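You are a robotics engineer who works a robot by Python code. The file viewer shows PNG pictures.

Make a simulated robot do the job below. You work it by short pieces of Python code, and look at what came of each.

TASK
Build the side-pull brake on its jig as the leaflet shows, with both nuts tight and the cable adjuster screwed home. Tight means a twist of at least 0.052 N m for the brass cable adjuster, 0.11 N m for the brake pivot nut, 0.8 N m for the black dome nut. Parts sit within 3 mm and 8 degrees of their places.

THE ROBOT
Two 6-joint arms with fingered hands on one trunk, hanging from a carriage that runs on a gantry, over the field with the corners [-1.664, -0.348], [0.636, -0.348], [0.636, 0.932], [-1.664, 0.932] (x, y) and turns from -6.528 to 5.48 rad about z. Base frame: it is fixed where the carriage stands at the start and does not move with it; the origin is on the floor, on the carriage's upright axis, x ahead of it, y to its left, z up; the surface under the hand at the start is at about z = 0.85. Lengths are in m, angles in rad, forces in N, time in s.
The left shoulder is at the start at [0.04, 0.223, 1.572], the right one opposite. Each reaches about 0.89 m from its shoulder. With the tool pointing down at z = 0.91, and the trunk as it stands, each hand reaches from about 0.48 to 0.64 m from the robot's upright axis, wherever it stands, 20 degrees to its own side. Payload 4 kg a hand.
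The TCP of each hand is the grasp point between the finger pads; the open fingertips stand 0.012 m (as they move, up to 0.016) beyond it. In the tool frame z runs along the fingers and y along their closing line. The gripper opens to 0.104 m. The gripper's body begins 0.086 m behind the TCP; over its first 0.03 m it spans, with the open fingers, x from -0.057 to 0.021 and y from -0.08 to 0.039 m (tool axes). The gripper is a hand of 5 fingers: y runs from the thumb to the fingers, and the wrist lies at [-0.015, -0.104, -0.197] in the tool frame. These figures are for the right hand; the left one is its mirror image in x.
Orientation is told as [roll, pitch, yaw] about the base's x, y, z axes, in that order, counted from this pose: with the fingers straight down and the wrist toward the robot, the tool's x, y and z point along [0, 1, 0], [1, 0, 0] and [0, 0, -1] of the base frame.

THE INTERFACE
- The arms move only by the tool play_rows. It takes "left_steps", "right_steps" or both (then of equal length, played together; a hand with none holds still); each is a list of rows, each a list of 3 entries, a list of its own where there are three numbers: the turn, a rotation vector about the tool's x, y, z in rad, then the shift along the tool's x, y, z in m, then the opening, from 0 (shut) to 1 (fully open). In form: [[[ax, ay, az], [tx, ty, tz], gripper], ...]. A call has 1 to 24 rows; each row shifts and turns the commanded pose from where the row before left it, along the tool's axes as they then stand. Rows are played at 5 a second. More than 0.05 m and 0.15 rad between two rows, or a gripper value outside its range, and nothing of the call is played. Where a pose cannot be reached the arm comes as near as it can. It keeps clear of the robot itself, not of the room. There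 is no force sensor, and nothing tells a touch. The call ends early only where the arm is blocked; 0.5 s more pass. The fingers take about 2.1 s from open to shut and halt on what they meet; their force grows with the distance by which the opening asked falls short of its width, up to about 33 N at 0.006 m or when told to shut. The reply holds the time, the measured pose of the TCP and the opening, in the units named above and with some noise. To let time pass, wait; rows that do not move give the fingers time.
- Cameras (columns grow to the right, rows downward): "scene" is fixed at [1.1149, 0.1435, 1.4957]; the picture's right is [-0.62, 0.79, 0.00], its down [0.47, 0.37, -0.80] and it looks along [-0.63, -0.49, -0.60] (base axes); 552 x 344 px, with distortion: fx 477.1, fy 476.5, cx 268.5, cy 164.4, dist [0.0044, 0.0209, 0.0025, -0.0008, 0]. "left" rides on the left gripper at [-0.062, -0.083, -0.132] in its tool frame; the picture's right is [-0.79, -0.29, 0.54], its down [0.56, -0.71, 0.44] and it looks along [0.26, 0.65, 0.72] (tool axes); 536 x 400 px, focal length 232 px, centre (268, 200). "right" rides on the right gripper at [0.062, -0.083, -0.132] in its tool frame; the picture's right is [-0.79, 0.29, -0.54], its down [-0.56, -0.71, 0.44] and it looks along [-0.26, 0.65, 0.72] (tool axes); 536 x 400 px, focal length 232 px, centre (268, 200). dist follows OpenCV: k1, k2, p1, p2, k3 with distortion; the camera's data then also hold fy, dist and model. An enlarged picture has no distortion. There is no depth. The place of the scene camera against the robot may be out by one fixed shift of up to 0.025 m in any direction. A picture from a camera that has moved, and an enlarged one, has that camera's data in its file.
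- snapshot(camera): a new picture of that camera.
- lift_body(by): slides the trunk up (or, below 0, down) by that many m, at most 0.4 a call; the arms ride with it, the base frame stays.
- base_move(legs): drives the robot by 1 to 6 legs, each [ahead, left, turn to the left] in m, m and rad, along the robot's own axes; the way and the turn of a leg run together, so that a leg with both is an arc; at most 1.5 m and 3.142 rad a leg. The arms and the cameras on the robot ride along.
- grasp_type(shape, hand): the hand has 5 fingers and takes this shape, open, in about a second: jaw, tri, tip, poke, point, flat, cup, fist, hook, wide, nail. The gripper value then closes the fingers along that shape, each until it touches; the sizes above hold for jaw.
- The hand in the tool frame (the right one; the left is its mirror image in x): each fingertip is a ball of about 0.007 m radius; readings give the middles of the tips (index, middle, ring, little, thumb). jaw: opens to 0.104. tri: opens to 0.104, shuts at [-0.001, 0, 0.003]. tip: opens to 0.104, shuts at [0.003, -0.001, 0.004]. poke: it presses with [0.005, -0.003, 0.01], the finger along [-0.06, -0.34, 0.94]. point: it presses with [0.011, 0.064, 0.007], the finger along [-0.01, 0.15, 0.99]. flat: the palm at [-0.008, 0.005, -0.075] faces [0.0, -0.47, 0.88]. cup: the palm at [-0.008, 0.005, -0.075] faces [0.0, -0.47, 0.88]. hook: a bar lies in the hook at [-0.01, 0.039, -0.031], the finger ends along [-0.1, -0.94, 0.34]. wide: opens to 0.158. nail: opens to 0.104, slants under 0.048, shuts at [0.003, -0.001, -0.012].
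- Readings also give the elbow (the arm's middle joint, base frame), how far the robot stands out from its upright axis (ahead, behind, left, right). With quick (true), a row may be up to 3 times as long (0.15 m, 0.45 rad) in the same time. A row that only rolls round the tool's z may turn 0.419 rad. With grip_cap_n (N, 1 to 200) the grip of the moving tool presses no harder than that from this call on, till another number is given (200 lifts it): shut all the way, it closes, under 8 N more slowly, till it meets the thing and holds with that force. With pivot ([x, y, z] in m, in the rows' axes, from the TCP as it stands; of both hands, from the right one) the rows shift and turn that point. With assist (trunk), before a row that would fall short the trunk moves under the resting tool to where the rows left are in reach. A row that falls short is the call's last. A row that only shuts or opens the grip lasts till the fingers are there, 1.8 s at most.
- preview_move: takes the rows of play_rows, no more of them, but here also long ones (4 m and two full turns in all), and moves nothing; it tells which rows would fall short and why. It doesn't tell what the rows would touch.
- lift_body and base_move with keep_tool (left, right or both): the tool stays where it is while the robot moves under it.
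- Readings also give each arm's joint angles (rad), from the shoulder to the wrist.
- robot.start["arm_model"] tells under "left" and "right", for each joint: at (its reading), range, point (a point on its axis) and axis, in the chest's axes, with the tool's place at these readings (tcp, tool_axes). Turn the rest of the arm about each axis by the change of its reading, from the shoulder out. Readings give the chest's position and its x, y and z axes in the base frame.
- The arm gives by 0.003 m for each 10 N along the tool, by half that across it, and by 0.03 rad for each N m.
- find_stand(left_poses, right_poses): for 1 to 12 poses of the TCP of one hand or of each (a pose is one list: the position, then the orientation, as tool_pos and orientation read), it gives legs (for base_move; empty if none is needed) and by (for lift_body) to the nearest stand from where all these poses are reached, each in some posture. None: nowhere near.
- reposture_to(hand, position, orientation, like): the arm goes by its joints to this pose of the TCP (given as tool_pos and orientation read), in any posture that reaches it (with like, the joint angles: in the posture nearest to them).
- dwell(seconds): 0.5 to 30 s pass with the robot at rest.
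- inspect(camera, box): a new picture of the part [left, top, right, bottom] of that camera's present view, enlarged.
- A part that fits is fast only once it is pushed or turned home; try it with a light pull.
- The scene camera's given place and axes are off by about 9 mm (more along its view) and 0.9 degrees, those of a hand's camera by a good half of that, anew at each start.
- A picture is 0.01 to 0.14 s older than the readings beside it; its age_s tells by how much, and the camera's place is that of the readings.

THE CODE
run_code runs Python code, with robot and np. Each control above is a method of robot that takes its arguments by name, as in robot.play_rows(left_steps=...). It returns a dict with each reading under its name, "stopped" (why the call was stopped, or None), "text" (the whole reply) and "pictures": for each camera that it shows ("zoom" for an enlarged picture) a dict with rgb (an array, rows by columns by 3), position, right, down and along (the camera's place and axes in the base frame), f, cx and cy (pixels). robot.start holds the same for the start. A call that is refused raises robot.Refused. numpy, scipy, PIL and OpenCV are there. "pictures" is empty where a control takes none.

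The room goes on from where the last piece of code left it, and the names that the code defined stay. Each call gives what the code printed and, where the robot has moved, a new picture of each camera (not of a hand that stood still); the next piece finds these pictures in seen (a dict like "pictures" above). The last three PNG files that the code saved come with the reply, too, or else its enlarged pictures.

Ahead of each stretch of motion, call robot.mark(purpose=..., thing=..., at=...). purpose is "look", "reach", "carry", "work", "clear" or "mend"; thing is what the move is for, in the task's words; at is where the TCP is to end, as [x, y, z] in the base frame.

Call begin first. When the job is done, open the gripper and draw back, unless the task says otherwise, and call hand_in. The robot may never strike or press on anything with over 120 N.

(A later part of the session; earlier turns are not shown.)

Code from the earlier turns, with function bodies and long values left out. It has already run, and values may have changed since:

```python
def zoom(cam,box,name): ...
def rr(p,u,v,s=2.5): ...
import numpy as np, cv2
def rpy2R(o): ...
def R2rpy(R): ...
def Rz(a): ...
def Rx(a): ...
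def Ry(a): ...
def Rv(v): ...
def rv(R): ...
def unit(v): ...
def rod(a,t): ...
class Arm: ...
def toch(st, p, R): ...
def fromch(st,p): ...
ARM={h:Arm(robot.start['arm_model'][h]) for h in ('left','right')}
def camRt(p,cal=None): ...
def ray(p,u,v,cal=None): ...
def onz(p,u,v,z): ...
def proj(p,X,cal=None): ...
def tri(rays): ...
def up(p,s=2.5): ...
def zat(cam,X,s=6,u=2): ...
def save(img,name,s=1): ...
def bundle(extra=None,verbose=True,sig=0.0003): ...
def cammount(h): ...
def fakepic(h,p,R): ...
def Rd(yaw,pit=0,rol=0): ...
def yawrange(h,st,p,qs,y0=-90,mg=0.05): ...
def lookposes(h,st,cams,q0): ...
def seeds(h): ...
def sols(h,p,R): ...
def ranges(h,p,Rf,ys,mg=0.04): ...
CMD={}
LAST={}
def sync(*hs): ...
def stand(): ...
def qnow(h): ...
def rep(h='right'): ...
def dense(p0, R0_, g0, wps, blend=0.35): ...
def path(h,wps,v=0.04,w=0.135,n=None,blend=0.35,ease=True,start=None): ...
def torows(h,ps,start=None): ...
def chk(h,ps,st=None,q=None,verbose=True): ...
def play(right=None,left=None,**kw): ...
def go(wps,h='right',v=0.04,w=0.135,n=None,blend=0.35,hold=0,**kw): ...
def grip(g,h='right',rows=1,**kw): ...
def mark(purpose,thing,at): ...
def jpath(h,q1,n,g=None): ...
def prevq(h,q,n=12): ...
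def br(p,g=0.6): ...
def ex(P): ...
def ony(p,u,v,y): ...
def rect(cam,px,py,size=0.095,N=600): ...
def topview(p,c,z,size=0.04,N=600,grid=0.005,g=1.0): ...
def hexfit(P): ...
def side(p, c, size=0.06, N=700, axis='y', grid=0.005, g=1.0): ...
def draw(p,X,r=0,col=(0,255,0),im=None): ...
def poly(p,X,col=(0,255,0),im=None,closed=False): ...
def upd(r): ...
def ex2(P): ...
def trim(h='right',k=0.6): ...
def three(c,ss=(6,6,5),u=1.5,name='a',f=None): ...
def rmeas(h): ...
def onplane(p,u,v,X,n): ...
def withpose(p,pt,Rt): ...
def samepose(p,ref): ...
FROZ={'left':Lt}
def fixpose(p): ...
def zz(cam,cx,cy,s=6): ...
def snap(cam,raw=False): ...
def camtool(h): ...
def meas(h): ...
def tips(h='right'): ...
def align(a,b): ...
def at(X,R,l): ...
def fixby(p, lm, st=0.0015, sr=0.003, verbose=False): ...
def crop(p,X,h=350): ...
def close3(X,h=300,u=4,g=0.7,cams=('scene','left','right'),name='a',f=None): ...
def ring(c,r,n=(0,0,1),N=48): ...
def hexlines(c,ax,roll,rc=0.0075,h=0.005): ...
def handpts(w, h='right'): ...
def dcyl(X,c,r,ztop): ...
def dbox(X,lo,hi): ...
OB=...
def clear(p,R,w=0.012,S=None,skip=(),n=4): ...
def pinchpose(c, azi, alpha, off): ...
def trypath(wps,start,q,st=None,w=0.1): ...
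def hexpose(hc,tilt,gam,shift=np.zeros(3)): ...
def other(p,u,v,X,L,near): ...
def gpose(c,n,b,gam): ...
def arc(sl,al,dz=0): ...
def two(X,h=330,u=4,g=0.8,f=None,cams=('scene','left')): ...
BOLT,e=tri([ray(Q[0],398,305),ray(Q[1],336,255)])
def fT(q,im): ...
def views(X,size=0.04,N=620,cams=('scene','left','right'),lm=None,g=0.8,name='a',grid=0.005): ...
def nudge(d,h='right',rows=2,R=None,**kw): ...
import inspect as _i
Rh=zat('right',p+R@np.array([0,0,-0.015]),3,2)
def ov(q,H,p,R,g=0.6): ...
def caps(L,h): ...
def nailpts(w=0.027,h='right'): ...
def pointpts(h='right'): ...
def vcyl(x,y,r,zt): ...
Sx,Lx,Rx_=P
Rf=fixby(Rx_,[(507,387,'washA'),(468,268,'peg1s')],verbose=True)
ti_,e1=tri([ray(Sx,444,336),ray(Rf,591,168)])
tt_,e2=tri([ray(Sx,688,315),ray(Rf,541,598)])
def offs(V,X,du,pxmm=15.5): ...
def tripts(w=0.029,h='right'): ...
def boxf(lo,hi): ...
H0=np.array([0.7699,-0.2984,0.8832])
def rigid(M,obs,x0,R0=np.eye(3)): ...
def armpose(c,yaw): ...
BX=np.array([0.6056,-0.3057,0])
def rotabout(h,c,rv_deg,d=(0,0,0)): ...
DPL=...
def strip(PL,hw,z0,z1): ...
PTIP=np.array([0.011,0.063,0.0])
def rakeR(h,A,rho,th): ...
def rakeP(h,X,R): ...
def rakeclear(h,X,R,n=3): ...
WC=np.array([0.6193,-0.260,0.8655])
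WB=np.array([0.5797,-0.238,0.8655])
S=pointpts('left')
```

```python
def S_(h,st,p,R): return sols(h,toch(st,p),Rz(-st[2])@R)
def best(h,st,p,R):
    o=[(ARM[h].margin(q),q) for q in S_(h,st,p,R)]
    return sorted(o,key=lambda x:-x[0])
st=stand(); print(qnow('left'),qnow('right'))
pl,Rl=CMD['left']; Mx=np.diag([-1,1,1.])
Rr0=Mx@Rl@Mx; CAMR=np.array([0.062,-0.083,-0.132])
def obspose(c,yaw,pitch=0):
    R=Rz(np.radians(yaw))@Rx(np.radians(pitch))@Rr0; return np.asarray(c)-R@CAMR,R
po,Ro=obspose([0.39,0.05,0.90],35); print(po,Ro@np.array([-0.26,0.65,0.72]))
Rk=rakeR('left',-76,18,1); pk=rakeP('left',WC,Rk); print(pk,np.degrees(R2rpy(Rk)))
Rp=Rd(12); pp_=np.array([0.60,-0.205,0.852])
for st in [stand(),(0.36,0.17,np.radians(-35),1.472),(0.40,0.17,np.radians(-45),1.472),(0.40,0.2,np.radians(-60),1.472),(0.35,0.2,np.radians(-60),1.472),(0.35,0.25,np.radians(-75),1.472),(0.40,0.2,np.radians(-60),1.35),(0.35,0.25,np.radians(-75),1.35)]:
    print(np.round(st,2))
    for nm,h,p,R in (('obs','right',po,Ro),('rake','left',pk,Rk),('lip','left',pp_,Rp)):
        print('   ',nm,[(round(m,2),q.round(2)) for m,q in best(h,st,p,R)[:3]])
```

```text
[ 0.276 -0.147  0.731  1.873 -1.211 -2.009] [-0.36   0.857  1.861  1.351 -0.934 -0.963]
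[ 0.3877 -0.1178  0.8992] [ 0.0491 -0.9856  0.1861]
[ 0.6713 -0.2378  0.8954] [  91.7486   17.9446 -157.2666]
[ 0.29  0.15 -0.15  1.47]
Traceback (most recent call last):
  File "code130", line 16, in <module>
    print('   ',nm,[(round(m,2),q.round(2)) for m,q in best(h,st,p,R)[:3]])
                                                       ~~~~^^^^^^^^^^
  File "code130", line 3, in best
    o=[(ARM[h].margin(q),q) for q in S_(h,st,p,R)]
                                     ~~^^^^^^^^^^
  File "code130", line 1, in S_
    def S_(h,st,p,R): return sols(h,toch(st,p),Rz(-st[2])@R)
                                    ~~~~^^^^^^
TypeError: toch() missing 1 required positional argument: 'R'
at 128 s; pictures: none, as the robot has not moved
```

```python
def S_(h,st,p,R): return sols(h,*toch(st,p,R))
st=stand(); print(ARM['left'].ik(*toch(st,*CMD['left']),qnow('left')))
print({k:(np.round(v,2) if isinstance(v,np.ndarray) and v.size<14 else '') for k,v in ARM['left'].__dict__.items()})
for st in [stand(),(0.36,0.17,np.radians(-35),1.472),(0.40,0.17,np.radians(-45),1.472),(0.40,0.2,np.radians(-60),1.472),(0.35,0.2,np.radians(-60),1.472),(0.35,0.25,np.radians(-75),1.472),(0.40,0.2,np.radians(-60),1.35),(0.35,0.25,np.radians(-75),1.35)]:
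    print(np.round(st,2))
    for nm,h,p,R in (('obs','right',po,Ro),('rake','left',pk,Rk),('lip','left',pp_,Rp)):
        print('   ',nm,[(round(m,2),q.round(2).tolist()) for m,q in best(h,st,p,R)[:3]])
```

```text
(array([ 0.2753, -0.1487,  0.7271,  1.8738, -1.2132, -2.0107]), np.float64(6.409196030936667e-06))
{'at': array([ 0.56, -0.28,  0.69,  2.68,  0.66, -2.79]), 'rng': array([[-1.15,  2.97],
       [-0.18,  2.57],
       [ 0.03,  2.51],
       [-2.86,  2.86],
       [-2.01,  2.01],
       [-3.  ,  3.  ]]), 'pt': '', 'ax': '', 'tcp': array([ 0.61, -0.01, -0.59]), 'R': array([[ 0.,  1.,  0.],
       [ 1.,  0., -0.],
       [-0.,  0., -1.]])}
[ 0.29  0.15 -0.15  1.47]
    obs []
    rake []
    lip []
[ 0.36  0.17 -0.61  1.47]
    obs []
    rake []
    lip []
[ 0.4   0.17 -0.79  1.47]
    obs []
    rake []
    lip []
[ 0.4   0.2  -1.05  1.47]
    obs []
    rake [(np.float64(0.02), [0.02, -0.15, 1.18, 1.6, -0.7, 2.49])]
    lip []
[ 0.35  0.2  -1.05  1.47]
    obs []
    rake [(np.float64(0.11), [0.09, -0.06, 1.11, 1.67, -0.73, 2.5]), (np.float64(0.05), [0.15, -0.13, 0.64, -1.08, 0.81, -1.24])]
    lip []
[ 0.35  0.25 -1.31  1.47]
    obs []
    rake [(np.float64(0.27), [0.06, 0.1, 1.14, 1.98, -0.56, 2.43]), (np.float64(0.15), [0.11, -0.02, 0.73, -0.79, 0.7, -1.29])]
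    lip []
[ 0.4   0.2  -1.05  1.35]
    obs []
    rake []
    lip []
[ 0.35  0.25 -1.31  1.35]
    obs []
    rake [(np.float64(0.21), [-0.08, 0.03, 1.33, -1.29, 0.51, -0.64])]
    lip []
at 128 s; pictures: none, as the robot has not moved
```

```python
import time
def bestm(h,st,p,R,qs):
    pc,Rc=toch(st,p,R); b=(-1,None)
    for s in qs:
        q,e=ARM[h].ik(pc,Rc,s,it=25)
        if e<1e-4:
            m=min(ARM[h].margin(q),q[2]-0.25,abs(q[4])*0.8)
            if m>b[0]: b=(m,q)
    return b
t0=time.time()
print(len(seeds('left')))
st=(0.35,0.10,np.radians(-100),1.472)
for yaw in (12,0,-20,-40,-60,-90,-120,-150,-180):
    print(yaw,[(round(m,2),q.round(2).tolist()) for m,q in best('left',st,pp_,Rd(yaw))[:3]])
print([(round(m,2),q.round(2).tolist()) for m,q in best('left',st,pk,Rk)[:3]])
print(time.time()-t0)
```

```text
7
12 [(np.float64(0.24), [-0.27, 0.08, 1.78, 2.62, 1.76, -1.21])]
0 [(np.float64(0.25), [-0.33, 0.07, 1.83, 2.58, 1.63, -1.37])]
-20 [(np.float64(0.27), [-0.43, 0.09, 1.9, 2.58, 1.4, -1.62])]
-40 [(np.float64(0.2), [-0.51, 0.17, 1.94, 2.67, 1.17, -1.86]), (np.float64(0.01), [-0.5, -0.16, 1.67, -0.85, -0.93, 1.39])]
-60 [(np.float64(0.08), [-0.56, -0.1, 1.73, -0.69, -0.73, 1.05]), (np.float64(0.04), [-0.57, 0.28, 1.94, 2.82, 0.95, -2.1])]
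-90 [(np.float64(0.21), [-0.61, 0.04, 1.83, -0.17, -0.59, 0.32])]
-120 [(np.float64(0.54), [-0.59, 0.53, 1.62, -2.17, 0.44, 2.46]), (np.float64(0.42), [-0.6, 0.24, 1.9, 0.47, -0.68, -0.42])]
-150 [(np.float64(0.66), [-0.49, 0.55, 1.48, -1.78, 0.75, 1.69]), (np.float64(0.58), [-0.52, 0.41, 1.87, 0.91, -0.91, -1.0])]
-180 [(np.float64(0.72), [-0.33, 0.54, 1.37, -1.83, 1.15, 1.29]), (np.float64(0.61), [-0.36, 0.43, 1.77, 1.07, -1.27, -1.47])]
[(np.float64(0.32), [-0.62, 0.15, 1.36, 0.01, 0.67, -1.73])]
0.25533080101013184
at 128 s; pictures: none, as the robot has not moved
```

```python
Rk=rakeR('right',-92,64,0); pk=rakeP('right',WC+[0.002,0.004,0],Rk); print(pk,np.degrees(R2rpy(Rk)),'wrist',pk+Rk@[-0.015,-0.104,-0.197],'cam',pk+Rk@CAMR)
Rn=Rx(np.radians(-38))@Rd(-12); pn=at([0.59,-0.199,0.855],Rn,np.array([0.004,-0.002,-0.0055])); print(Rn[:,2],'wrist',pn+Rn@[-0.015,-0.104,-0.197],'cam',pn+Rn@CAMR, clear(pn,Rn,S=nailpts(0.026),n=5))
s0=stand()
for st in [s0,(s0[0],s0[1]+0.05,s0[2],s0[3]),(s0[0],s0[1]+0.10,s0[2],s0[3]),(s0[0],s0[1]+0.15,s0[2],s0[3]),(s0[0],s0[1],0.15,s0[3]),(s0[0],s0[1]+0.05,0.1,s0[3])]:
    print(np.round(st,2))
    for nm,h,p,R in (('rake','right',pk,Rk),('lean','right',pn,Rn),('obs','left',)+CMD['left']):
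        print('   ',nm,[(round(float(m),2),q.round(2).tolist()) for m,q in best(h,st,p,R)[:3]])
```

```text
[ 0.6042 -0.246   0.9263] [-107.0742   62.7043  -21.0668] wrist [ 0.5929 -0.0351  0.9988] cam [ 0.5262 -0.1002  0.9551]
[ 0.     -0.6157 -0.788 ] wrist [ 0.4863 -0.079   1.0043] cam [ 0.5228 -0.0631  0.9094] [(-8.4, 'adj', 5), (-0.2, 'base', 0), (0.1, 'holderR', 59), (2.2, 'block', 43), (2.8, 'table', 0)]
[ 0.29  0.15 -0.15  1.47]
    rake []
    lean [(0.19, [-0.38, 0.04, 1.75, 2.3, 0.71, -2.81]), (0.08, [-0.35, -0.09, 1.37, -1.43, -0.55, 0.89])]
    obs [(0.03, [0.28, -0.15, 0.73, 1.87, -1.21, -2.01])]
[ 0.29  0.2  -0.15  1.47]
    rake [(0.08, [-0.05, -0.1, 1.09, -1.42, -1.12, -0.67])]
    lean [(0.23, [-0.35, 0.19, 1.72, 2.42, 0.72, -2.78]), (0.19, [-0.33, 0.02, 1.36, -1.3, -0.54, 0.85])]
    obs []
[ 0.29  0.25 -0.15  1.47]
    rake [(0.17, [-0.03, -0.0, 1.08, -1.33, -1.07, -0.68])]
    lean [(0.3, [-0.31, 0.13, 1.34, -1.19, -0.51, 0.85]), (0.27, [-0.33, 0.32, 1.67, 2.52, 0.7, -2.74])]
    obs []
[ 0.29  0.3  -0.15  1.47]
    rake [(0.26, [-0.0, 0.09, 1.04, -1.24, -1.03, -0.69])]
    lean [(0.41, [-0.28, 0.23, 1.28, -1.1, -0.47, 0.87]), (0.25, [-0.3, 0.44, 1.59, 2.61, 0.66, -2.7])]
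    obs []
[0.29 0.15 0.15 1.47]
    rake [(0.14, [-0.23, -0.04, 1.27, -1.24, -1.33, -0.59])]
    lean [(0.39, [-0.55, 0.22, 1.85, 2.29, 0.94, -2.45]), (0.22, [-0.53, 0.04, 1.48, -1.29, -0.76, 1.09])]
    obs []
[0.29 0.2  0.1  1.47]
    rake [(0.22, [-0.21, 0.04, 1.25, -1.18, -1.26, -0.62])]
    lean [(0.47, [-0.53, 0.35, 1.8, 2.39, 0.91, -2.44]), (0.32, [-0.51, 0.15, 1.45, -1.21, -0.7, 1.07])]
    obs []
at 128 s; pictures: none, as the robot has not moved
```

```python
NW=np.array([0.004,-0.002,-0.0055])
def leanpose(x,al,yaw=-12):
    a=np.radians(al); d=7/np.sin(a)-8   # pivot behind centre, mm
    c=np.array([x,-0.2015,0.857])+0.001*(d*np.array([0,np.cos(a),-np.sin(a)])+0.75*np.array([0,np.sin(a),np.cos(a)]))
    R=Rx(-a)@Rd(yaw); return c,at(c,R,NW),R
for al in (28,33,38,44,50):
    for x in (0.55,0.56,0.57,0.58):
        c,p,R=leanpose(x,al); print(al,x,c.round(4),clear(p,R,S=nailpts(0.026),n=4,skip=('base',)))
for x in (0.45,0.46,0.47,0.48,0.49,0.50,0.51):
    for al in (0,8):
        R=Rx(np.radians(-al))@Rd(-12); p=at([x,-0.190,0.8508],R,NW); print(x,al,clear(p,R,S=nailpts(0.026),n=3,skip=('table',)))
```

```text
28 0.55 [ 0.55   -0.195   0.8544] [(-3.9, 'darkarm', 43), (-3.2, 'holderR', 43), (1.3, 'plate', 30), (2.7, 'stopR', 43)]
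28 0.56 [ 0.56   -0.195   0.8544] [(-4.2, 'holderR', 43), (-1.6, 'darkarm', 58), (1.3, 'plate', 30), (2.7, 'table', 0)]
28 0.57 [ 0.57   -0.195   0.8544] [(-11.8, 'holderR', 56), (-2.6, 'block', 43), (-2.0, 'darkarm', 59), (1.3, 'plate', 30)]
28 0.58 [ 0.58   -0.195   0.8544] [(-8.4, 'holderR', 58), (-2.6, 'block', 43), (-2.2, 'darkarm', 60), (0.4, 'adj', 6)]
33 0.55 [ 0.55  -0.197  0.855] [(-3.8, 'darkarm', 43), (-1.4, 'holderR', 43), (2.0, 'boards', 13), (2.4, 'plate', 30)]
33 0.56 [ 0.56  -0.197  0.855] [(-3.2, 'holderR', 56), (-0.6, 'darkarm', 45), (2.4, 'plate', 30), (3.0, 'table', 0)]
33 0.57 [ 0.57  -0.197  0.855] [(-9.3, 'holderR', 56), (-0.2, 'block', 43), (1.0, 'darkarm', 59), (2.4, 'plate', 30)]
33 0.58 [ 0.58  -0.197  0.855] [(-6.5, 'holderR', 58), (-0.3, 'block', 43), (0.3, 'adj', 6), (1.0, 'darkarm', 59)]
38 0.55 [ 0.55   -0.1984  0.8555] [(-1.6, 'darkarm', 43), (1.1, 'holderR', 43), (1.4, 'boards', 13), (3.3, 'table', 0)]
38 0.56 [ 0.56   -0.1984  0.8555] [(-2.4, 'holderR', 56), (1.8, 'darkarm', 45), (3.3, 'table', 0), (4.0, 'boards', 15)]
38 0.57 [ 0.57   -0.1984  0.8555] [(-5.1, 'holderR', 56), (3.0, 'block', 43), (3.3, 'table', 0), (3.8, 'darkarm', 58)]
38 0.58 [ 0.58   -0.1984  0.8555] [(-2.4, 'holderR', 58), (0.3, 'adj', 6), (2.9, 'block', 43), (3.3, 'table', 0)]
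44 0.55 [ 0.55   -0.1995  0.8561] [(1.0, 'boards', 13), (2.4, 'darkarm', 43), (3.5, 'table', 0), (5.0, 'holderR', 43)]
44 0.56 [ 0.56   -0.1995  0.8561] [(2.1, 'holderR', 56), (3.5, 'boards', 15), (3.5, 'table', 0), (5.2, 'darkarm', 43)]
44 0.57 [ 0.57   -0.1995  0.8561] [(0.9, 'holderR', 56), (3.5, 'table', 0), (6.4, 'boards', 16), (6.4, 'plate', 30)]
44 0.58 [ 0.58   -0.1995  0.8561] [(0.5, 'adj', 6), (2.9, 'holderR', 56), (3.5, 'table', 0), (6.4, 'plate', 30)]
50 0.55 [ 0.55   -0.2002  0.8566] [(0.9, 'boards', 13), (3.0, 'table', 16), (6.8, 'darkarm', 43), (9.0, 'plate', 30)]
50 0.56 [ 0.56   -0.2002  0.8566] [(3.0, 'table', 16), (3.1, 'boards', 15), (8.1, 'holderR', 56), (9.0, 'plate', 30)]
50 0.57 [ 0.57   -0.2002  0.8566] [(3.0, 'table', 16), (6.0, 'boards', 16), (7.4, 'holderR', 56), (9.0, 'adj', 6)]
50 0.58 [ 0.58   -0.2002  0.8566] [(0.9, 'adj', 6), (3.0, 'table', 16), (8.6, 'holderR', 56), (9.0, 'plate', 30)]
0.45 0 [(-0.2, 'boards', 3), (5.2, 'peg2', 46), (9.5, 'nut', 16)]
0.45 8 [(1.2, 'boards', 3), (11.0, 'peg2', 46), (11.3, 'nut', 16)]
0.46 0 [(-0.2, 'boards', 3), (8.3, 'peg2', 47), (8.8, 'peg1', 43)]
0.46 8 [(1.2, 'boards', 3), (12.6, 'peg1', 43), (14.0, 'peg2', 47)]
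0.47 0 [(-0.2, 'boards', 3), (1.4, 'peg1', 43), (14.1, 'peg2', 47)]
0.47 8 [(1.2, 'boards', 3), (6.8, 'peg1', 43), (18.8, 'peg2', 47)]
0.48 0 [(-0.2, 'boards', 3), (-0.2, 'peg1', 43), (11.5, 'base', 5)]
0.48 8 [(1.2, 'boards', 3), (5.2, 'peg1', 43), (12.8, 'base', 5)]
0.49 0 [(0.4, 'boards', 3), (1.7, 'peg1', 45), (4.4, 'base', 3)]
0.49 8 [(1.7, 'boards', 3), (5.5, 'base', 3), (7.3, 'peg1', 43)]
0.5 0 [(1.3, 'base', 3), (2.4, 'boards', 1), (4.0, 'peg1', 46)]
0.5 8 [(2.7, 'base', 3), (3.3, 'boards', 1), (9.2, 'plate', 30)]
0.51 0 [(-1.0, 'plate', 30), (1.3, 'base', 3), (2.9, 'boards', 13)]
0.51 8 [(-0.1, 'plate', 30), (2.7, 'base', 3), (3.9, 'boards', 13)]
at 128 s; pictures: none, as the robot has not moved
```

```python
Mh,oh=camRt(Rh); Mf,of=camRt(Rf)
rr_=ray(Rh,395,718); print(rr_)
ph=np.array([0.4868,-0.2417,0.8577]); Rhov=Rd(-55.8)
ph=ph+( (ti_+tt_)/2-(ph+Rhov@np.array([0.0046,-0.00075,-0.01185])))
for nm,a,b in [('thumbIP',(828,314),(395,718)),('thumbMCP',(868,172),(553,660)),('idxDIP',(349,339),(512,77)),('midPIP',(377,207),(690,125)),('midDIP',(551,207),(650,320)),('itip',(444,336),(511,225)),('ttip',(688,315),(472,552))]:
    o,d=ray(Rh,*b); X,e=tri([ray(Sx,*a),(of,Mf@Mh.T@d)]); print(nm,(Rhov.T@(X-ph)*1000).round(1),(e*1000).round(1))
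```

```text
(array([ 0.5219, -0.3715,  1.0667]), array([ 0.5398,  0.1901, -0.8201]))
thumbIP [  7.  -43.6 -19.3] [0.6 0.6]
thumbMCP [ 13.  -47.6 -53.7] [0.1 0.1]
idxDIP [ 17.3  35.5 -17.2] [0.4 0.4]
midPIP [ -0.7  31.9 -31.3] [0.5 0.5]
midDIP [ -2.    2.8 -31.6] [0. 0.]
itip [  8.5  19.8 -11.7] [0.5 0.5]
ttip [  0.5 -21.2 -12.1] [0.3 0.3]
at 128 s; pictures: none, as the robot has not moved
```

```python
NWL=NW*[-1,1,1]
Rk=rakeR('left',-76,16,1); pk=rakeP('left',WC+[0.002,0.004,0],Rk)
Rk2=rakeR('left',-85,16,3); pk2=rakeP('left',[0.573,-0.19,0.87],Rk2)
Rp=Rd(13); pp_=at([0.573,-0.2045,0.8578],Rp,NWL)
pb_=at(BOLT,Rd(0),NWL)
res=[]
t0=time.time()
for hd in (-70,-80,-90,-100,-110,-120):
  for x in (0.22,0.27,0.32,0.37,0.42):
    for y in (0.05,0.10,0.15,0.20,0.25):
      for zc in (1.472,1.40):
        st=(x,y,np.radians(hd),zc)
        a=bestm('left',st,pp_,Rp,[np.array([-0.27,0.08,1.78,2.62,1.76,-1.21])])
        if a[0]<0.05: continue
        b=bestm('left',st,pk,Rk,[np.array([-0.62,0.15,1.36,0.01,0.67,-1.73])])
        c=bestm('left',st,pk2,Rk2,[np.array([-0.62,0.15,1.36,0.01,0.67,-1.73])])
        d=bestm('left',st,pb_,Rd(0),[a[1]])
        res.append((min(a[0],b[0],c[0],d[0]),hd,x,y,zc,a[1].round(2).tolist(),None if b[1] is None else b[1].round(2).tolist()))
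res.sort(key=lambda r:-r[0]); print(time.time()-t0)
for r_ in res[:14]: print(round(r_[0],2),r_[1:])
print([ (round(r_[0],2),)+r_[1:5] for r_ in res if r_[0]>0.12 and r_[1]>=-90])
```

```text
1.2660253047943115
0.24 (-90, 0.27, 0.2, 1.472, [0.1, 0.06, 1.42, 2.57, 1.66, -1.36], [-0.2, 0.26, 0.97, -0.32, 0.74, -1.34])
0.23 (-90, 0.27, 0.25, 1.472, [0.26, 0.06, 1.21, 2.56, 1.61, -1.34], [-0.05, 0.25, 0.82, -0.37, 0.75, -1.31])
0.23 (-80, 0.22, 0.1, 1.472, [-0.08, 0.05, 1.62, 2.55, 1.58, -1.51], [-0.23, 0.31, 0.92, -0.47, 0.91, -1.24])
0.21 (-80, 0.22, 0.1, 1.4, [-0.11, 0.07, 1.88, 2.55, 1.77, -1.63], [-0.41, 0.4, 1.32, -0.44, 0.69, -1.12])
0.21 (-90, 0.27, 0.15, 1.472, [-0.05, 0.07, 1.59, 2.58, 1.68, -1.37], [-0.34, 0.27, 1.07, -0.26, 0.76, -1.38])
0.21 (-80, 0.22, 0.05, 1.472, [-0.22, 0.09, 1.75, 2.58, 1.58, -1.49], [-0.35, 0.34, 0.99, -0.4, 0.94, -1.28])
0.2 (-80, 0.22, 0.15, 1.4, [0.03, 0.03, 1.73, 2.51, 1.76, -1.64], [-0.28, 0.37, 1.23, -0.56, 0.68, -1.03])
0.2 (-80, 0.22, 0.15, 1.472, [0.06, 0.02, 1.47, 2.52, 1.57, -1.51], [-0.1, 0.29, 0.81, -0.53, 0.9, -1.21])
0.19 (-100, 0.37, 0.25, 1.472, [0.18, 0.01, 1.31, 2.56, 1.74, -1.2], [-0.27, 0.15, 1.16, -0.08, 0.55, -1.6])
0.19 (-90, 0.27, 0.1, 1.472, [-0.19, 0.08, 1.72, 2.59, 1.68, -1.35], [-0.45, 0.28, 1.14, -0.2, 0.8, -1.43])
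0.18 (-90, 0.27, 0.25, 1.4, [0.22, 0.07, 1.5, 2.55, 1.82, -1.48], [-0.22, 0.32, 1.24, -0.42, 0.51, -1.15])
0.18 (-90, 0.22, 0.25, 1.472, [0.26, 0.16, 1.19, 2.66, 1.58, -1.37], [0.02, 0.32, 0.65, -0.37, 0.87, -1.27])
0.18 (-80, 0.22, 0.2, 1.472, [0.22, 0.0, 1.27, 2.5, 1.54, -1.48], [0.05, 0.26, 0.66, -0.58, 0.9, -1.21])
0.18 (-80, 0.22, 0.2, 1.4, [0.18, 0.0, 1.56, 2.49, 1.73, -1.63], [-0.13, 0.33, 1.12, -0.65, 0.68, -0.97])
[(np.float64(0.24), -90, 0.27, 0.2, 1.472), (np.float64(0.23), -90, 0.27, 0.25, 1.472), (np.float64(0.23), -80, 0.22, 0.1, 1.472), (np.float64(0.21), -80, 0.22, 0.1, 1.4), (np.float64(0.21), -90, 0.27, 0.15, 1.472), (np.float64(0.21), -80, 0.22, 0.05, 1.472), (np.float64(0.2), -80, 0.22, 0.15, 1.4), (np.float64(0.2), -80, 0.22, 0.15, 1.472), (np.float64(0.19), -90, 0.27, 0.1, 1.472), (np.float64(0.18), -90, 0.27, 0.25, 1.4), (np.float64(0.18), -90, 0.22, 0.25, 1.472), (np.float64(0.18), -80, 0.22, 0.2, 1.472), (np.float64(0.18), -80, 0.22, 0.2, 1.4), (np.float64(0.18), -80, 0.22, 0.05, 1.4), (np.float64(0.16), -90, 0.27, 0.05, 1.472), (np.float64(0.16), -80, 0.22, 0.25, 1.4), (np.float64(0.15), -90, 0.22, 0.25, 1.4), (np.float64(0.15), -80, 0.22, 0.25, 1.472), (np.float64(0.15), -90, 0.27, 0.2, 1.4), (np.float64(0.13), -90, 0.22, 0.2, 1.472), (np.float64(0.13), -90, 0.32, 0.25, 1.472)]
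at 128 s; pictures: none, as the robot has not moved
```

```python
for st in [(0.33,0.17,np.radians(-97),1.472),(0.34,0.20,np.radians(-100),1.472),(0.36,0.22,np.radians(-102),1.472),(0.38,0.2,np.radians(-108),1.472),(0.40,0.2,np.radians(-115),1.472)]:
    a=bestm('left',st,pp_,Rp,[np.array([-0.27,0.08,1.78,2.62,1.76,-1.21])]); b=bestm('left',st,pk,Rk,[np.array([-0.62,0.15,1.36,0.01,0.67,-1.73])]); d=bestm('left',st,pb_,Rd(0),[a[1]])
    print(np.round(st,2),[(round(x[0],2),x[1].round(2).tolist()) for x in (a,b,d)])
    print('   silver',[(y,round(float(best('left',st,np.array([0.71,-0.37,0.885]),Rd(y))[0][0]),2)) if best('left',st,np.array([0.71,-0.37,0.885]),Rd(y)) else (y,None) for y in range(-240,30,30)])
    for c in ([0.32,0.08,0.895],[0.35,0.10,0.895],[0.38,0.12,0.895]):
        for yw in (40,):
            po,Ro=obspose(c,yw); print('   obs',c,yw,[(round(float(m),2),q.round(2).tolist()) for m,q in best('right',st,po,Ro)[:2]])
```

```text
[ 0.33  0.17 -1.69  1.47] [(np.float64(0.21), [-0.05, 0.03, 1.58, 2.56, 1.75, -1.27]), (np.float64(0.37), [-0.42, 0.2, 1.22, -0.09, 0.65, -1.56]), (np.float64(0.23), [0.14, 0.15, 1.59, 2.63, 1.77, -1.56])]
   silver [(-240, None), (-210, None), (-180, None), (-150, 0.68), (-120, 0.76), (-90, 0.54), (-60, 0.42), (-30, 0.33), (0, 0.29)]
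   obs [0.32, 0.08, 0.895] 40 [(0.03, [-0.46, -0.15, 1.2, 2.43, -1.08, -2.53])]
   obs [0.35, 0.1, 0.895] 40 []
   obs [0.38, 0.12, 0.895] 40 []
[ 0.34  0.2  -1.75  1.47] [(np.float64(0.24), [0.01, 0.07, 1.51, 2.61, 1.77, -1.22]), (np.float64(0.38), [-0.4, 0.2, 1.22, -0.02, 0.61, -1.61]), (np.float64(0.19), [0.2, 0.18, 1.51, 2.67, 1.77, -1.52])]
   silver [(-240, None), (-210, None), (-180, None), (-150, 0.69), (-120, 0.73), (-90, 0.56), (-60, 0.45), (-30, 0.36), (0, 0.32)]
   obs [0.32, 0.08, 0.895] 40 [(0.03, [-0.39, -0.15, 1.19, 2.36, -1.05, -2.46])]
   obs [0.35, 0.1, 0.895] 40 []
   obs [0.38, 0.12, 0.895] 40 []
[ 0.36  0.22 -1.78  1.47] [(np.float64(0.23), [0.06, 0.06, 1.45, 2.61, 1.78, -1.19]), (np.float64(0.35), [-0.38, 0.18, 1.23, 0.03, 0.57, -1.66]), (np.float64(0.2), [0.24, 0.18, 1.44, 2.66, 1.78, -1.49])]
   silver [(-240, None), (-210, None), (-180, None), (-150, 0.69), (-120, 0.71), (-90, 0.55), (-60, 0.44), (-30, 0.36), (0, 0.32)]
   obs [0.32, 0.08, 0.895] 40 [(0.05, [-0.34, -0.13, 1.18, 2.32, -1.03, -2.4])]
   obs [0.35, 0.1, 0.895] 40 []
   obs [0.38, 0.12, 0.895] 40 []
[ 0.38  0.2  -1.88  1.47] [(np.float64(0.17), [-0.04, 0.11, 1.56, 2.68, 1.84, -1.1]), (np.float64(0.34), [-0.51, 0.17, 1.35, 0.25, 0.58, -1.85]), (np.float64(0.1), [0.12, 0.26, 1.58, 2.76, 1.86, -1.39])]
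   silver [(-240, None), (-210, None), (-180, 0.58), (-150, 0.82), (-120, 0.86), (-90, 0.64), (-60, 0.51), (-30, 0.42), (0, 0.38)]
   obs [0.32, 0.08, 0.895] 40 [(0.05, [-0.35, -0.12, 1.22, 2.22, -1.08, -2.31])]
   obs [0.35, 0.1, 0.895] 40 [(0.01, [-0.4, -0.17, 1.22, 2.2, -1.1, -2.36])]
   obs [0.38, 0.12, 0.895] 40 []
Traceback (most recent call last):
  File "code137", line 3, in <module>
    print(np.round(st,2),[(round(x[0],2),x[1].round(2).tolist()) for x in (a,b,d)])
                                         ^^^^^^^^^^
AttributeError: 'NoneType' object has no attribute 'round'
at 128 s; pictures: none, as the robot has not moved
```

```python
ST2=(0.34,0.20,np.radians(-100),1.472)
CR=np.array([[-0.79,0.29,-0.54],[-0.56,-0.71,0.44],[-0.26,0.65,0.72]]).T
from scipy.spatial.transform import Rotation as Rot
rng=np.random.default_rng(1); out=[]; t0=time.time(); Hs=tripts(0.029)
q0=qnow('right'); A=ARM['right']
for i in range(60000):
    q=np.array([rng.uniform(-0.8,0.3),rng.uniform(-0.08,0.1),rng.uniform(0.8,1.6),rng.uniform(-2.7,2.7),rng.uniform(-1.9,1.9),rng.uniform(-2.8,2.8)])
    pc,Rc=A.fk(q); p=fromch(ST2,pc); R=Rz(ST2[2])@Rc; c=p+R@CAMR
    if not(0.88<c[2]<0.915): continue
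    ok=True
    for T in ([0.61,-0.26,0.86],[0.605,-0.305,0.93],[0.57,-0.2,0.86]):
        d=(R@CR).T@(T-c)
        if d[2]<=0: ok=False;break
        u,v=268+232*d[0]/d[2],200+232*d[1]/d[2]
        if not(30<u<500 and 30<v<370) or not(u<215 or v<100): ok=False;break
    if not ok: continue
    az=np.degrees(np.arctan2(c[1]+0.26,c[0]-0.62)); ds=np.hypot(c[1]+0.26,c[0]-0.62)
    cl=clear(p,R,S=Hs,n=1)[0][0]
    if cl>25: out.append((az+40*ds,round(az),round(ds,2),c.round(3).tolist(),p.round(3).tolist(),q.round(2).tolist(),round(u),round(v),cl))
    if time.time()-t0>40: break
out.sort(); print(i,len(out))
for o in out[:14]: print(o[1:])
```

```text
59999 348
(120, np.float64(0.63), [0.308, 0.285, 0.914], [0.333, 0.121, 0.888], [-0.65, -0.06, 1.04, 2.53, -1.38, -2.27], 186, 245, 272.5)
(118, np.float64(0.7), [0.288, 0.358, 0.912], [0.292, 0.231, 0.802], [-0.78, 0.01, 0.93, 2.68, -1.06, -2.15], 122, 123, 376.3)
(121, np.float64(0.64), [0.289, 0.284, 0.881], [0.338, 0.158, 0.781], [-0.54, -0.03, 0.83, 2.34, -1.06, -1.92], 180, 125, 298.3)
(126, np.float64(0.55), [0.299, 0.186, 0.9], [0.282, 0.023, 0.864], [-0.67, -0.07, 1.34, 2.54, -0.91, -2.57], 102, 158, 173.3)
(124, np.float64(0.61), [0.282, 0.246, 0.904], [0.324, 0.131, 0.789], [-0.65, -0.05, 1.13, 2.26, -0.82, -1.65], 138, 126, 271.2)
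(124, np.float64(0.62), [0.279, 0.254, 0.892], [0.305, 0.108, 0.813], [-0.59, -0.01, 1.0, 2.48, -1.07, -2.06], 154, 168, 254.3)
(120, np.float64(0.71), [0.265, 0.35, 0.887], [0.309, 0.235, 0.773], [-0.65, 0.03, 0.86, 2.37, -1.05, -1.95], 177, 92, 372.5)
(119, np.float64(0.74), [0.258, 0.38, 0.914], [0.344, 0.287, 0.803], [-0.74, 0.02, 1.02, 2.05, -1.1, -1.68], 244, 82, 414.2)
(126, np.float64(0.6), [0.273, 0.224, 0.887], [0.335, 0.078, 0.833], [-0.42, -0.03, 0.84, 2.35, -1.28, -1.91], 201, 204, 221.2)
(128, np.float64(0.54), [0.287, 0.17, 0.887], [0.301, 0.002, 0.89], [-0.6, -0.06, 1.35, 2.37, -1.08, -2.64], 135, 193, 162.7)
(126, np.float64(0.6), [0.27, 0.229, 0.882], [0.304, 0.125, 0.755], [-0.59, -0.03, 1.08, 2.21, -0.71, -1.61], 98, 85, 263.5)
(122, np.float64(0.72), [0.241, 0.352, 0.883], [0.287, 0.193, 0.916], [-0.7, 0.09, 1.06, 2.45, -1.69, -2.74], 189, 279, 355.9)
(129, np.float64(0.53), [0.285, 0.147, 0.896], [0.347, -0.009, 0.885], [-0.35, -0.08, 0.98, 2.3, -1.33, -2.03], 196, 264, 144.4)
(128, np.float64(0.57), [0.27, 0.184, 0.889], [0.333, 0.078, 0.776], [-0.49, -0.06, 1.06, 2.05, -0.83, -1.41], 143, 126, 213.9)
at 128 s; pictures: none, as the robot has not moved
```

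```python
s0=np.array(stand()); q=qnow('left')
for t in np.linspace(0,1,21):
    st=tuple(s0+(np.array(ST2)-s0)*t); q,e=ARM['left'].ik(*toch(st,*CMD['left']),q,it=20)
    if round(t*20)%4==0: print(round(t,2),q.round(2),round(e,5))
qL2=q.copy()
Rk=rakeR('left',-76,16,1); uk=Rk@unit([0,0.15,0.99])
XC=WC+[0.002,0.004,0]
Xpre=np.array([0.600,-0.165,0.880]); ppre=rakeP('left',Xpre,Rk)
print([(round(float(m),2),q.round(2).tolist()) for m,q in best('left',ST2,ppre,Rk)])
ps=path('left',[(ppre,Rk,1.0)]); print(len(ps)); e,m,dq,qe,Q=chk('left',ps,st=ST2,q=qL2); print(Q.round(2))
po,Ro=obspose([0.29,0.16,0.895],33)
print([(round(float(m),2),q.round(2).tolist()) for m,q in best('right',ST2,po,Ro)],po)
```

```text
0.0 [ 0.28 -0.15  0.73  1.87 -1.21 -2.01] 1e-05
0.2 [ 0.01  0.04  1.1   2.16 -1.03 -2.  ] 0.0
0.4 [-0.2   0.22  1.23  2.63 -0.91 -2.24] 1e-05
0.6 [-0.41  0.36  1.19  2.86 -0.99 -2.57] 0.10991
0.8 [-0.62  0.43  1.03  2.86 -1.28 -2.72] 0.27275
1.0 [-0.86  0.42  0.84  2.86 -1.6  -2.65] 0.41375
[(0.31, [-0.63, 0.14, 1.42, 0.01, 0.64, -1.7])]
18
left rows 18 maxerr 0.4548 margin 0.00 maxdq 0.14 min|q6| 0.29 qend [-0.83  0.46  1.54  2.86 -0.29 -3.  ]
[[-0.85  0.42  0.85  2.86 -1.6  -2.72]
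 [-0.81  0.42  0.85  2.86 -1.59 -2.86]
 [-0.78  0.41  0.86  2.86 -1.58 -3.  ]
 [-0.82  0.43  0.96  2.86 -1.46 -3.  ]
 [-0.86  0.45  1.05  2.86 -1.35 -3.  ]
 [-0.89  0.47  1.14  2.86 -1.23 -3.  ]
 [-0.92  0.49  1.22  2.86 -1.12 -3.  ]
 [-0.94  0.51  1.29  2.86 -1.01 -3.  ]
 [-0.95  0.52  1.35  2.86 -0.9  -3.  ]
 [-0.96  0.53  1.41  2.86 -0.79 -3.  ]
 [-0.96  0.53  1.45  2.86 -0.7  -3.  ]
 [-0.95  0.52  1.49  2.86 -0.61 -3.  ]
 [-0.93  0.52  1.51  2.86 -0.53 -3.  ]
 [-0.91  0.51  1.53  2.86 -0.46 -3.  ]
 [-0.88  0.49  1.54  2.86 -0.39 -3.  ]
 [-0.86  0.48  1.54  2.86 -0.34 -3.  ]
 [-0.84  0.47  1.54  2.86 -0.3  -3.  ]
 [-0.83  0.46  1.54  2.86 -0.29 -3.  ]]
[(0.12, [-0.56, -0.05, 1.23, 2.59, -1.14, -2.59])] [ 0.2818 -0.0076  0.8942]
at 128 s; pictures: none, as the robot has not moved
```

```python
Xpre=np.array([0.590,-0.115,0.895]); ppre=rakeP('left',Xpre,Rk)
qLp=best('left',ST2,ppre,Rk)[0][1]; qRo=best('right',ST2,po,Ro)[0][1]; print(qLp.round(2),qRo.round(2))
s0=stand()
def wfk(h,q,st): 
    pc,Rc=ARM[h].fk(q); return fromch(st,pc),Rz(st[2])@Rc
for t in np.linspace(0,1,9):
    p,R=wfk('left',qnow('left')+(qLp-qnow('left'))*t,s0); X=p+pointpts('left')[:,:3]@R.T; print('L',p.round(3),X.min(0).round(2),X.max(0).round(2))
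ps=jpath('right',qRo,22)
print([clear(a,b,S=tripts(0.029),n=1)[0][:2] for a,b,g in ps]); print(np.array([a for a,b,g in ps])[::3].round(3))
for t in np.linspace(0,1,7):
    st=tuple(np.array(s0)+(np.array(ST2)-s0)*t); p,R=wfk('left',qLp,st); X=p+pointpts('left')[:,:3]@R.T; print('turn L',p.round(3),X.min(0).round(2),X.max(0).round(2),'R',wfk('right',qRo,st)[0].round(3))
print(LAST['stands out'])
save(snap('right')['rgb'],'a',2)
```

```text
[-0.77  0.1   1.51 -0.    0.68 -1.73] [-0.56 -0.05  1.23  2.59 -1.14 -2.59]
L [ 0.713 -0.015  0.926] [ 0.6  -0.04  0.92] [0.76 0.2  0.99]
L [0.684 0.042 0.821] [ 0.56 -0.    0.83] [0.73 0.25 0.9 ]
L [0.654 0.125 0.74 ] [0.52 0.07 0.76] [0.7  0.29 0.87]
L [0.627 0.223 0.693] [0.48 0.16 0.7 ] [0.67 0.33 0.87]
L [0.608 0.321 0.684] [0.44 0.26 0.68] [0.64 0.37 0.87]
L [0.597 0.404 0.712] [0.42 0.34 0.69] [0.62 0.4  0.88]
L [0.592 0.458 0.769] [0.4  0.38 0.74] [0.62 0.46 0.9 ]
L [0.587 0.477 0.843] [0.38 0.4  0.82] [0.61 0.48 0.93]
L [0.573 0.46  0.923] [0.35 0.39 0.88] [0.6  0.51 0.97]
[(25.5, 'holderR'), (10.4, 'holderR'), (-0.1, 'holderR'), (-3.1, 'darkarm'), (9.5, 'holderR'), (5.0, 'holderR'), (13.9, 'darkarm'), (17.0, 'table'), (33.4, 'table'), (48.1, 'table'), (29.6, 'peg3'), (16.1, 'peg3'), (16.8, 'boards'), (13.1, 'table'), (13.8, 'table'), (26.2, 'table'), (44.7, 'table'), (64.9, 'table'), (84.8, 'table'), (103.2, 'table'), (119.3, 'table'), (132.8, 'table')]
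[[ 0.568 -0.28   0.946]
 [ 0.544 -0.234  0.913]
 [ 0.518 -0.167  0.884]
 [ 0.498 -0.09   0.869]
 [ 0.49  -0.017  0.869]
 [ 0.49   0.04   0.879]
 [ 0.494  0.077  0.889]
 [ 0.497  0.097  0.894]]
turn L [0.573 0.46  0.923] [0.35 0.39 0.88] [0.6  0.51 0.97] R [0.497 0.097 0.894]
turn L [0.653 0.383 0.923] [0.44 0.33 0.88] [0.66 0.48 0.97] R [0.485 0.052 0.894]
turn L [0.708 0.29  0.923] [0.52 0.23 0.88] [0.7  0.42 0.97] R [0.459 0.015 0.894]
turn L [0.735 0.188 0.923] [0.59 0.13 0.88] [0.72 0.35 0.97] R [ 0.422 -0.012  0.894]
turn L [0.732 0.085 0.923] [0.63 0.04 0.88] [0.72 0.28 0.97] R [ 0.378 -0.025  0.894]
turn L [ 0.701 -0.011  0.923] [ 0.62 -0.05  0.88] [0.7  0.2  0.97] R [ 0.33  -0.024  0.894]
turn L [ 0.643 -0.093  0.923] [ 0.58 -0.11  0.88] [0.69 0.13 0.97] R [ 0.282 -0.008  0.894]
[0.52, 0.094, 0.286, 0.558]
at 128 s; pictures: a.png
```

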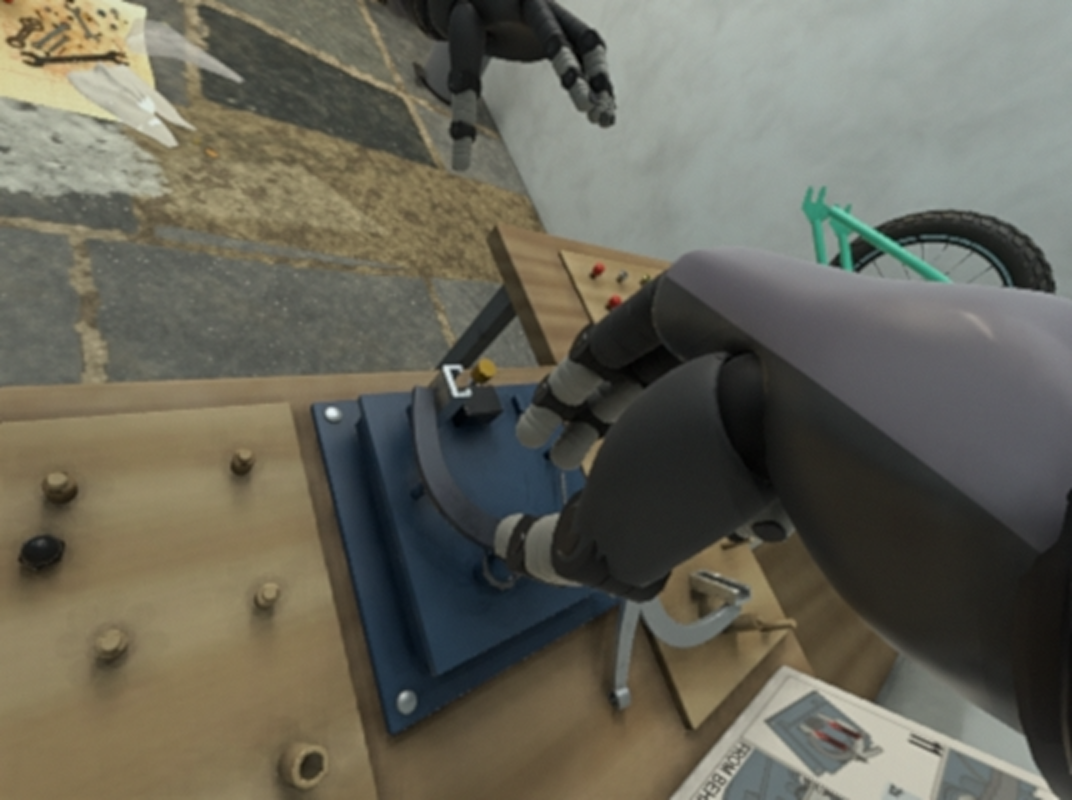

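```python
XS=np.array([0.705,-0.375,0.875])
SV=[zat('scene',XS,6,2),zat('left',XS,6,2),zat('right',XS,4,2)]; SVfull=snap('right')
for n,q in zip('abc',SV): save(br(q,0.8),n)
```

```text
at 128 s; pictures: a.png, b.png, c.png
```

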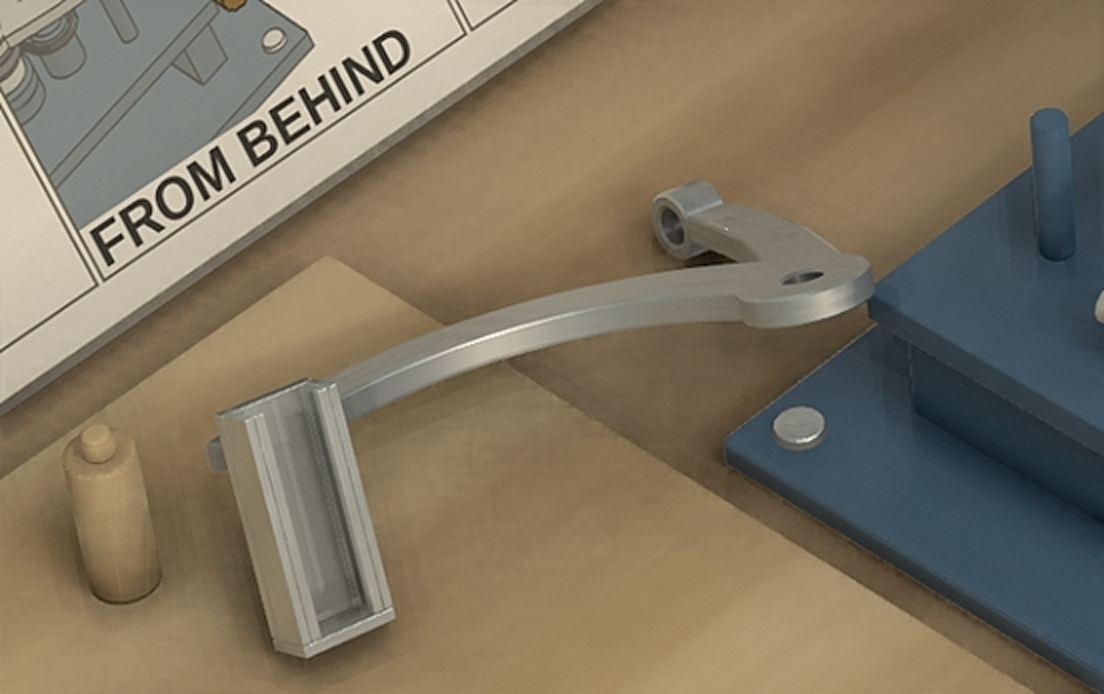

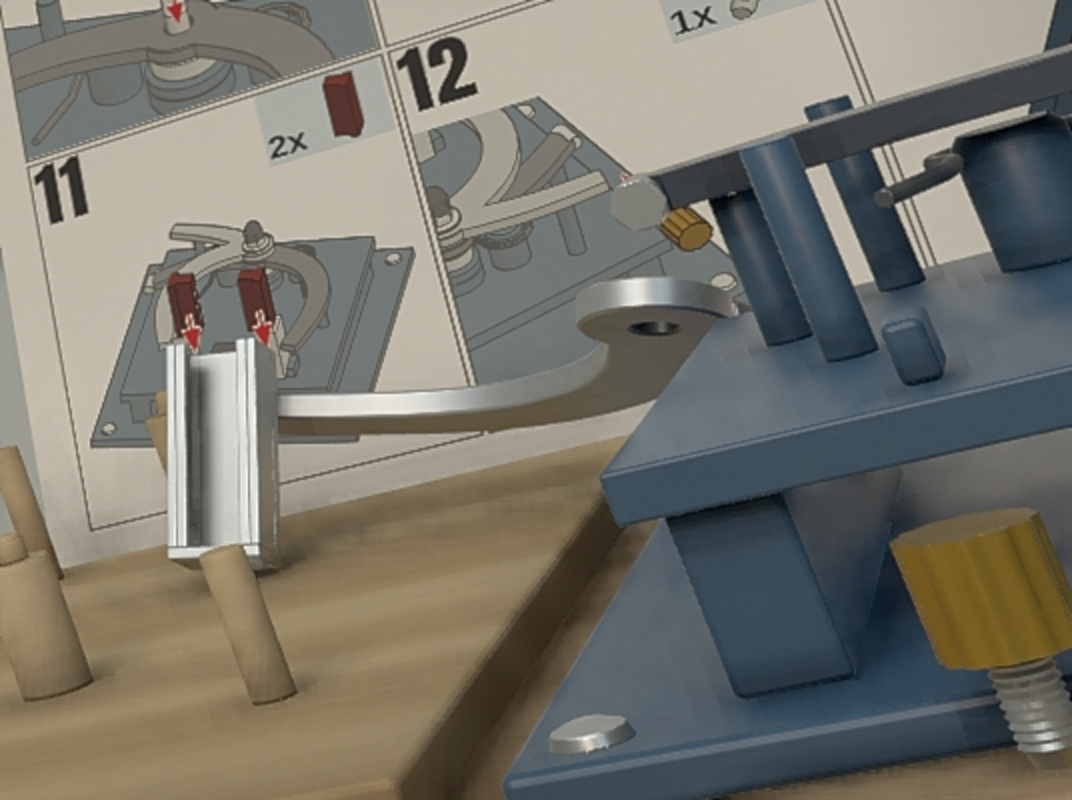

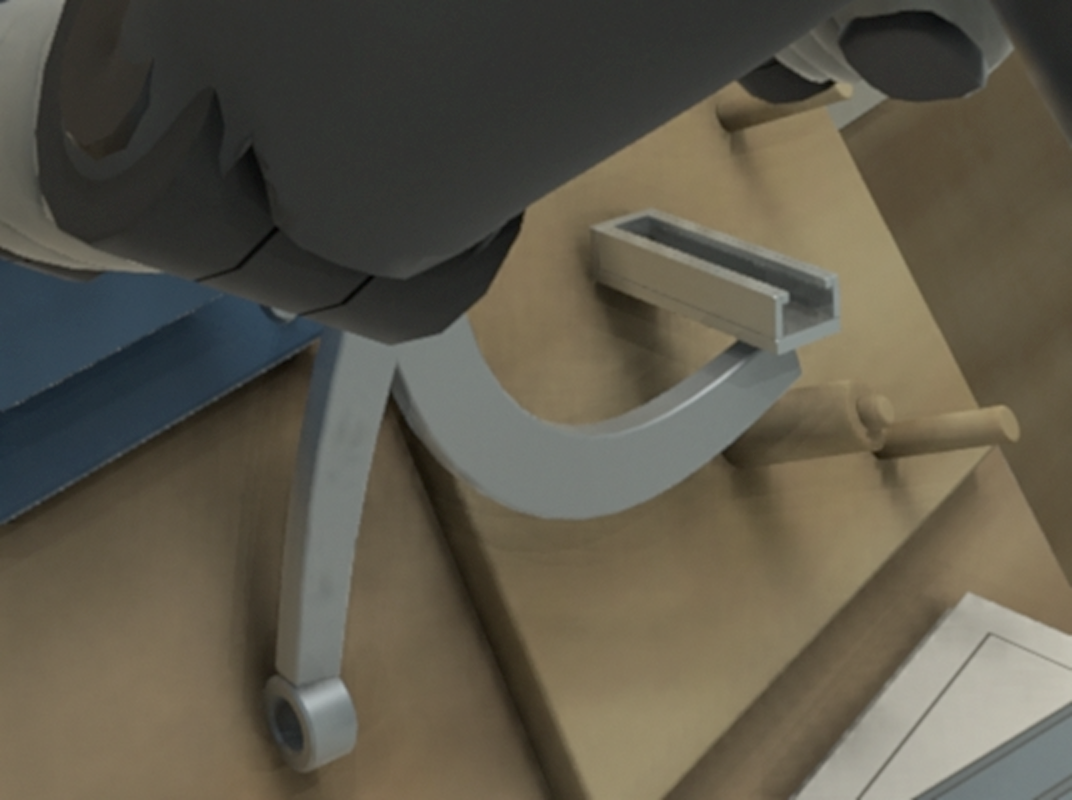

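```python
pL,RL_=wfk('left',qLp,stand())
mark('reach','washer under the jig plate',ppre)
try:
    r=upd(robot.reposture_to(hand='left',position=pL.tolist(),orientation=list(map(float,R2rpy(RL_))),like=qLp.tolist()))
    print(r['text'][:900])
except robot.Refused as e: print('refused',e)
print(qnow('left'),qLp)
```

```text
refused like must be a list of 7 entries
[ 0.276 -0.147  0.731  1.873 -1.211 -2.009] [-0.7651  0.1005  1.51   -0.0038  0.6813 -1.734 ]
at 128 s; pictures: none, as the robot has not moved
```

```python
print(LAST['left_joint angles'], LAST['right_joint angles'])
am=robot.start['arm_model']['left']; print(am if len(str(am))<2000 else am.keys())
```

```text
[0.276, -0.147, 0.0, 0.731, 1.873, -1.211, -2.009] [-0.36, 0.857, 0.0, 1.861, 1.351, -0.934, -0.963]
{'at': [0.5613, -0.27663, 0.0, 0.69429, 2.681, 0.65886, -2.79165], 'range': [[-1.15192, 2.96706], [-0.40143, 2.56563], [0.0, 0.0], [0.03491, 2.51327], [-2.86234, 2.86234], [-2.00713, 2.00713], [-3.00197, 3.00197]], 'point': [[0.04, 0.1524, 0.0], [0.04, 0.223, 0.0], [0.0929, 0.1948, -0.0841], [0.2418, 0.129, -0.2641], [0.3245, 0.103, -0.3205], [0.5038, 0.0001, -0.3933], [0.5369, 0.0001, -0.4372]], 'axis': [[0.0, -1.0, 0.0], [0.8466, 0.0, 0.5322], [0.0, 0.0, 0.0], [-0.1454, -0.962, 0.2312], [-0.9352, 0.2099, 0.2853], [0.2738, 0.9394, 0.2063], [-0.6019, 0.0001, 0.7986]], 'slides': [False, False, False, False, False, False, False], 'tcp': [0.6082, -0.0149, -0.5905], 'tool_axes': [[0.0, 1.0, -0.0001], [1.0, 0.0, 0.0], [0.0, -0.0001, -1.0]]}
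at 128 s; pictures: none, as the robot has not moved
```

```python
def like7(q): q=list(map(float,q)); return q[:2]+[0.0]+q[2:]
FROZ_OLD=dict(FROZ); FROZ.pop('left',None)
try:
    r=upd(robot.reposture_to(hand='left',position=pL.tolist(),orientation=list(map(float,R2rpy(RL_))),like=like7(qLp)))
    print(r['text'][:700]); CMD['left']=(pL,RL_)
except robot.Refused as e: print('refused',e)
print(qnow('left'),qLp,stand(),meas('left')[0],pL)
n=20; ps=jpath('right',qRo,n)
ps=[(a+np.array([0,0,0.085*np.sin(np.pi*((i+1)/n)**0.8)]),b,g) for i,(a,b,g) in enumerate(ps)]
print([clear(a,b,S=tripts(0.029),n=1)[0][:2] for a,b,g in ps]); chk('right',ps)
print(max(np.linalg.norm(r_[0]) for r_ in torows('right',ps)),max(np.linalg.norm(r_[1]) for r_ in torows('right',ps)))
```

```text
time_s: 133.5
left_tool_pos: [0.5729, 0.4596, 0.9231]
left_orientation: [1.595, 0.28, -1.152]
left_width: 0.1037
left_shape: jaw
left_fingertips: [[-0.0117, 0.058, 0.003], [0.0101, 0.0591, 0.0043], [0.0305, 0.059, -0.0006], [0.0546, 0.0548, -0.0179], [-0.0002, -0.0588, 0.002]]
left_joint angles: [-0.764, 0.106, 0.0, 1.511, -0.002, 0.677, -1.731]
left_elbow: [0.1517, 0.4323, 1.2027]
right_tool_pos: [0.5754, -0.2908, 0.9541]
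right_orientation: [-0.01, -0.043, 0.81]
right_width: 0.028
right_shape: tri
right_fingertips: [[0.0067, 0.0222, 0.0044], [-0.01, 0.0213, 0.0042], [-0.0254, -0.0067, -0.0562], [-0.0424, -0.0095, -0.0622], [0.0004, -0.0224, 0.0027]]
right_joint angles: [-0.358, 0.857, 0.0, 
[-0.764  0.106  1.511 -0.002  0.677 -1.731] [-0.7651  0.1005  1.51   -0.0038  0.6813 -1.734 ] (0.2881, 0.1494, np.float64(-0.14803454966242824), 1.4721) [0.5717 0.4596 0.922 ] [0.5725 0.46   0.923 ]
[(43.7, 'holderR'), (45.7, 'holderR'), (46.0, 'holderR'), (46.9, 'holderR'), (54.5, 'holderR'), (71.2, 'holderR'), (77.7, 'holderR'), (86.4, 'holderR'), (101.9, 'holderR'), (112.0, 'peg3'), (93.0, 'peg3'), (82.1, 'peg3'), (78.0, 'table'), (69.2, 'table'), (69.8, 'table'), (78.3, 'table'), (91.4, 'table'), (106.2, 'table'), (120.4, 'table'), (132.8, 'table')]
right rows 20 maxerr 0.0000 margin 0.12 maxdq 0.11 min|q6| 0.80 qend [-0.56 -0.05  1.23  2.59 -1.14 -2.59]
0.09147545651602439 0.029819714545767564
at 133 s; pictures: scene, left
```

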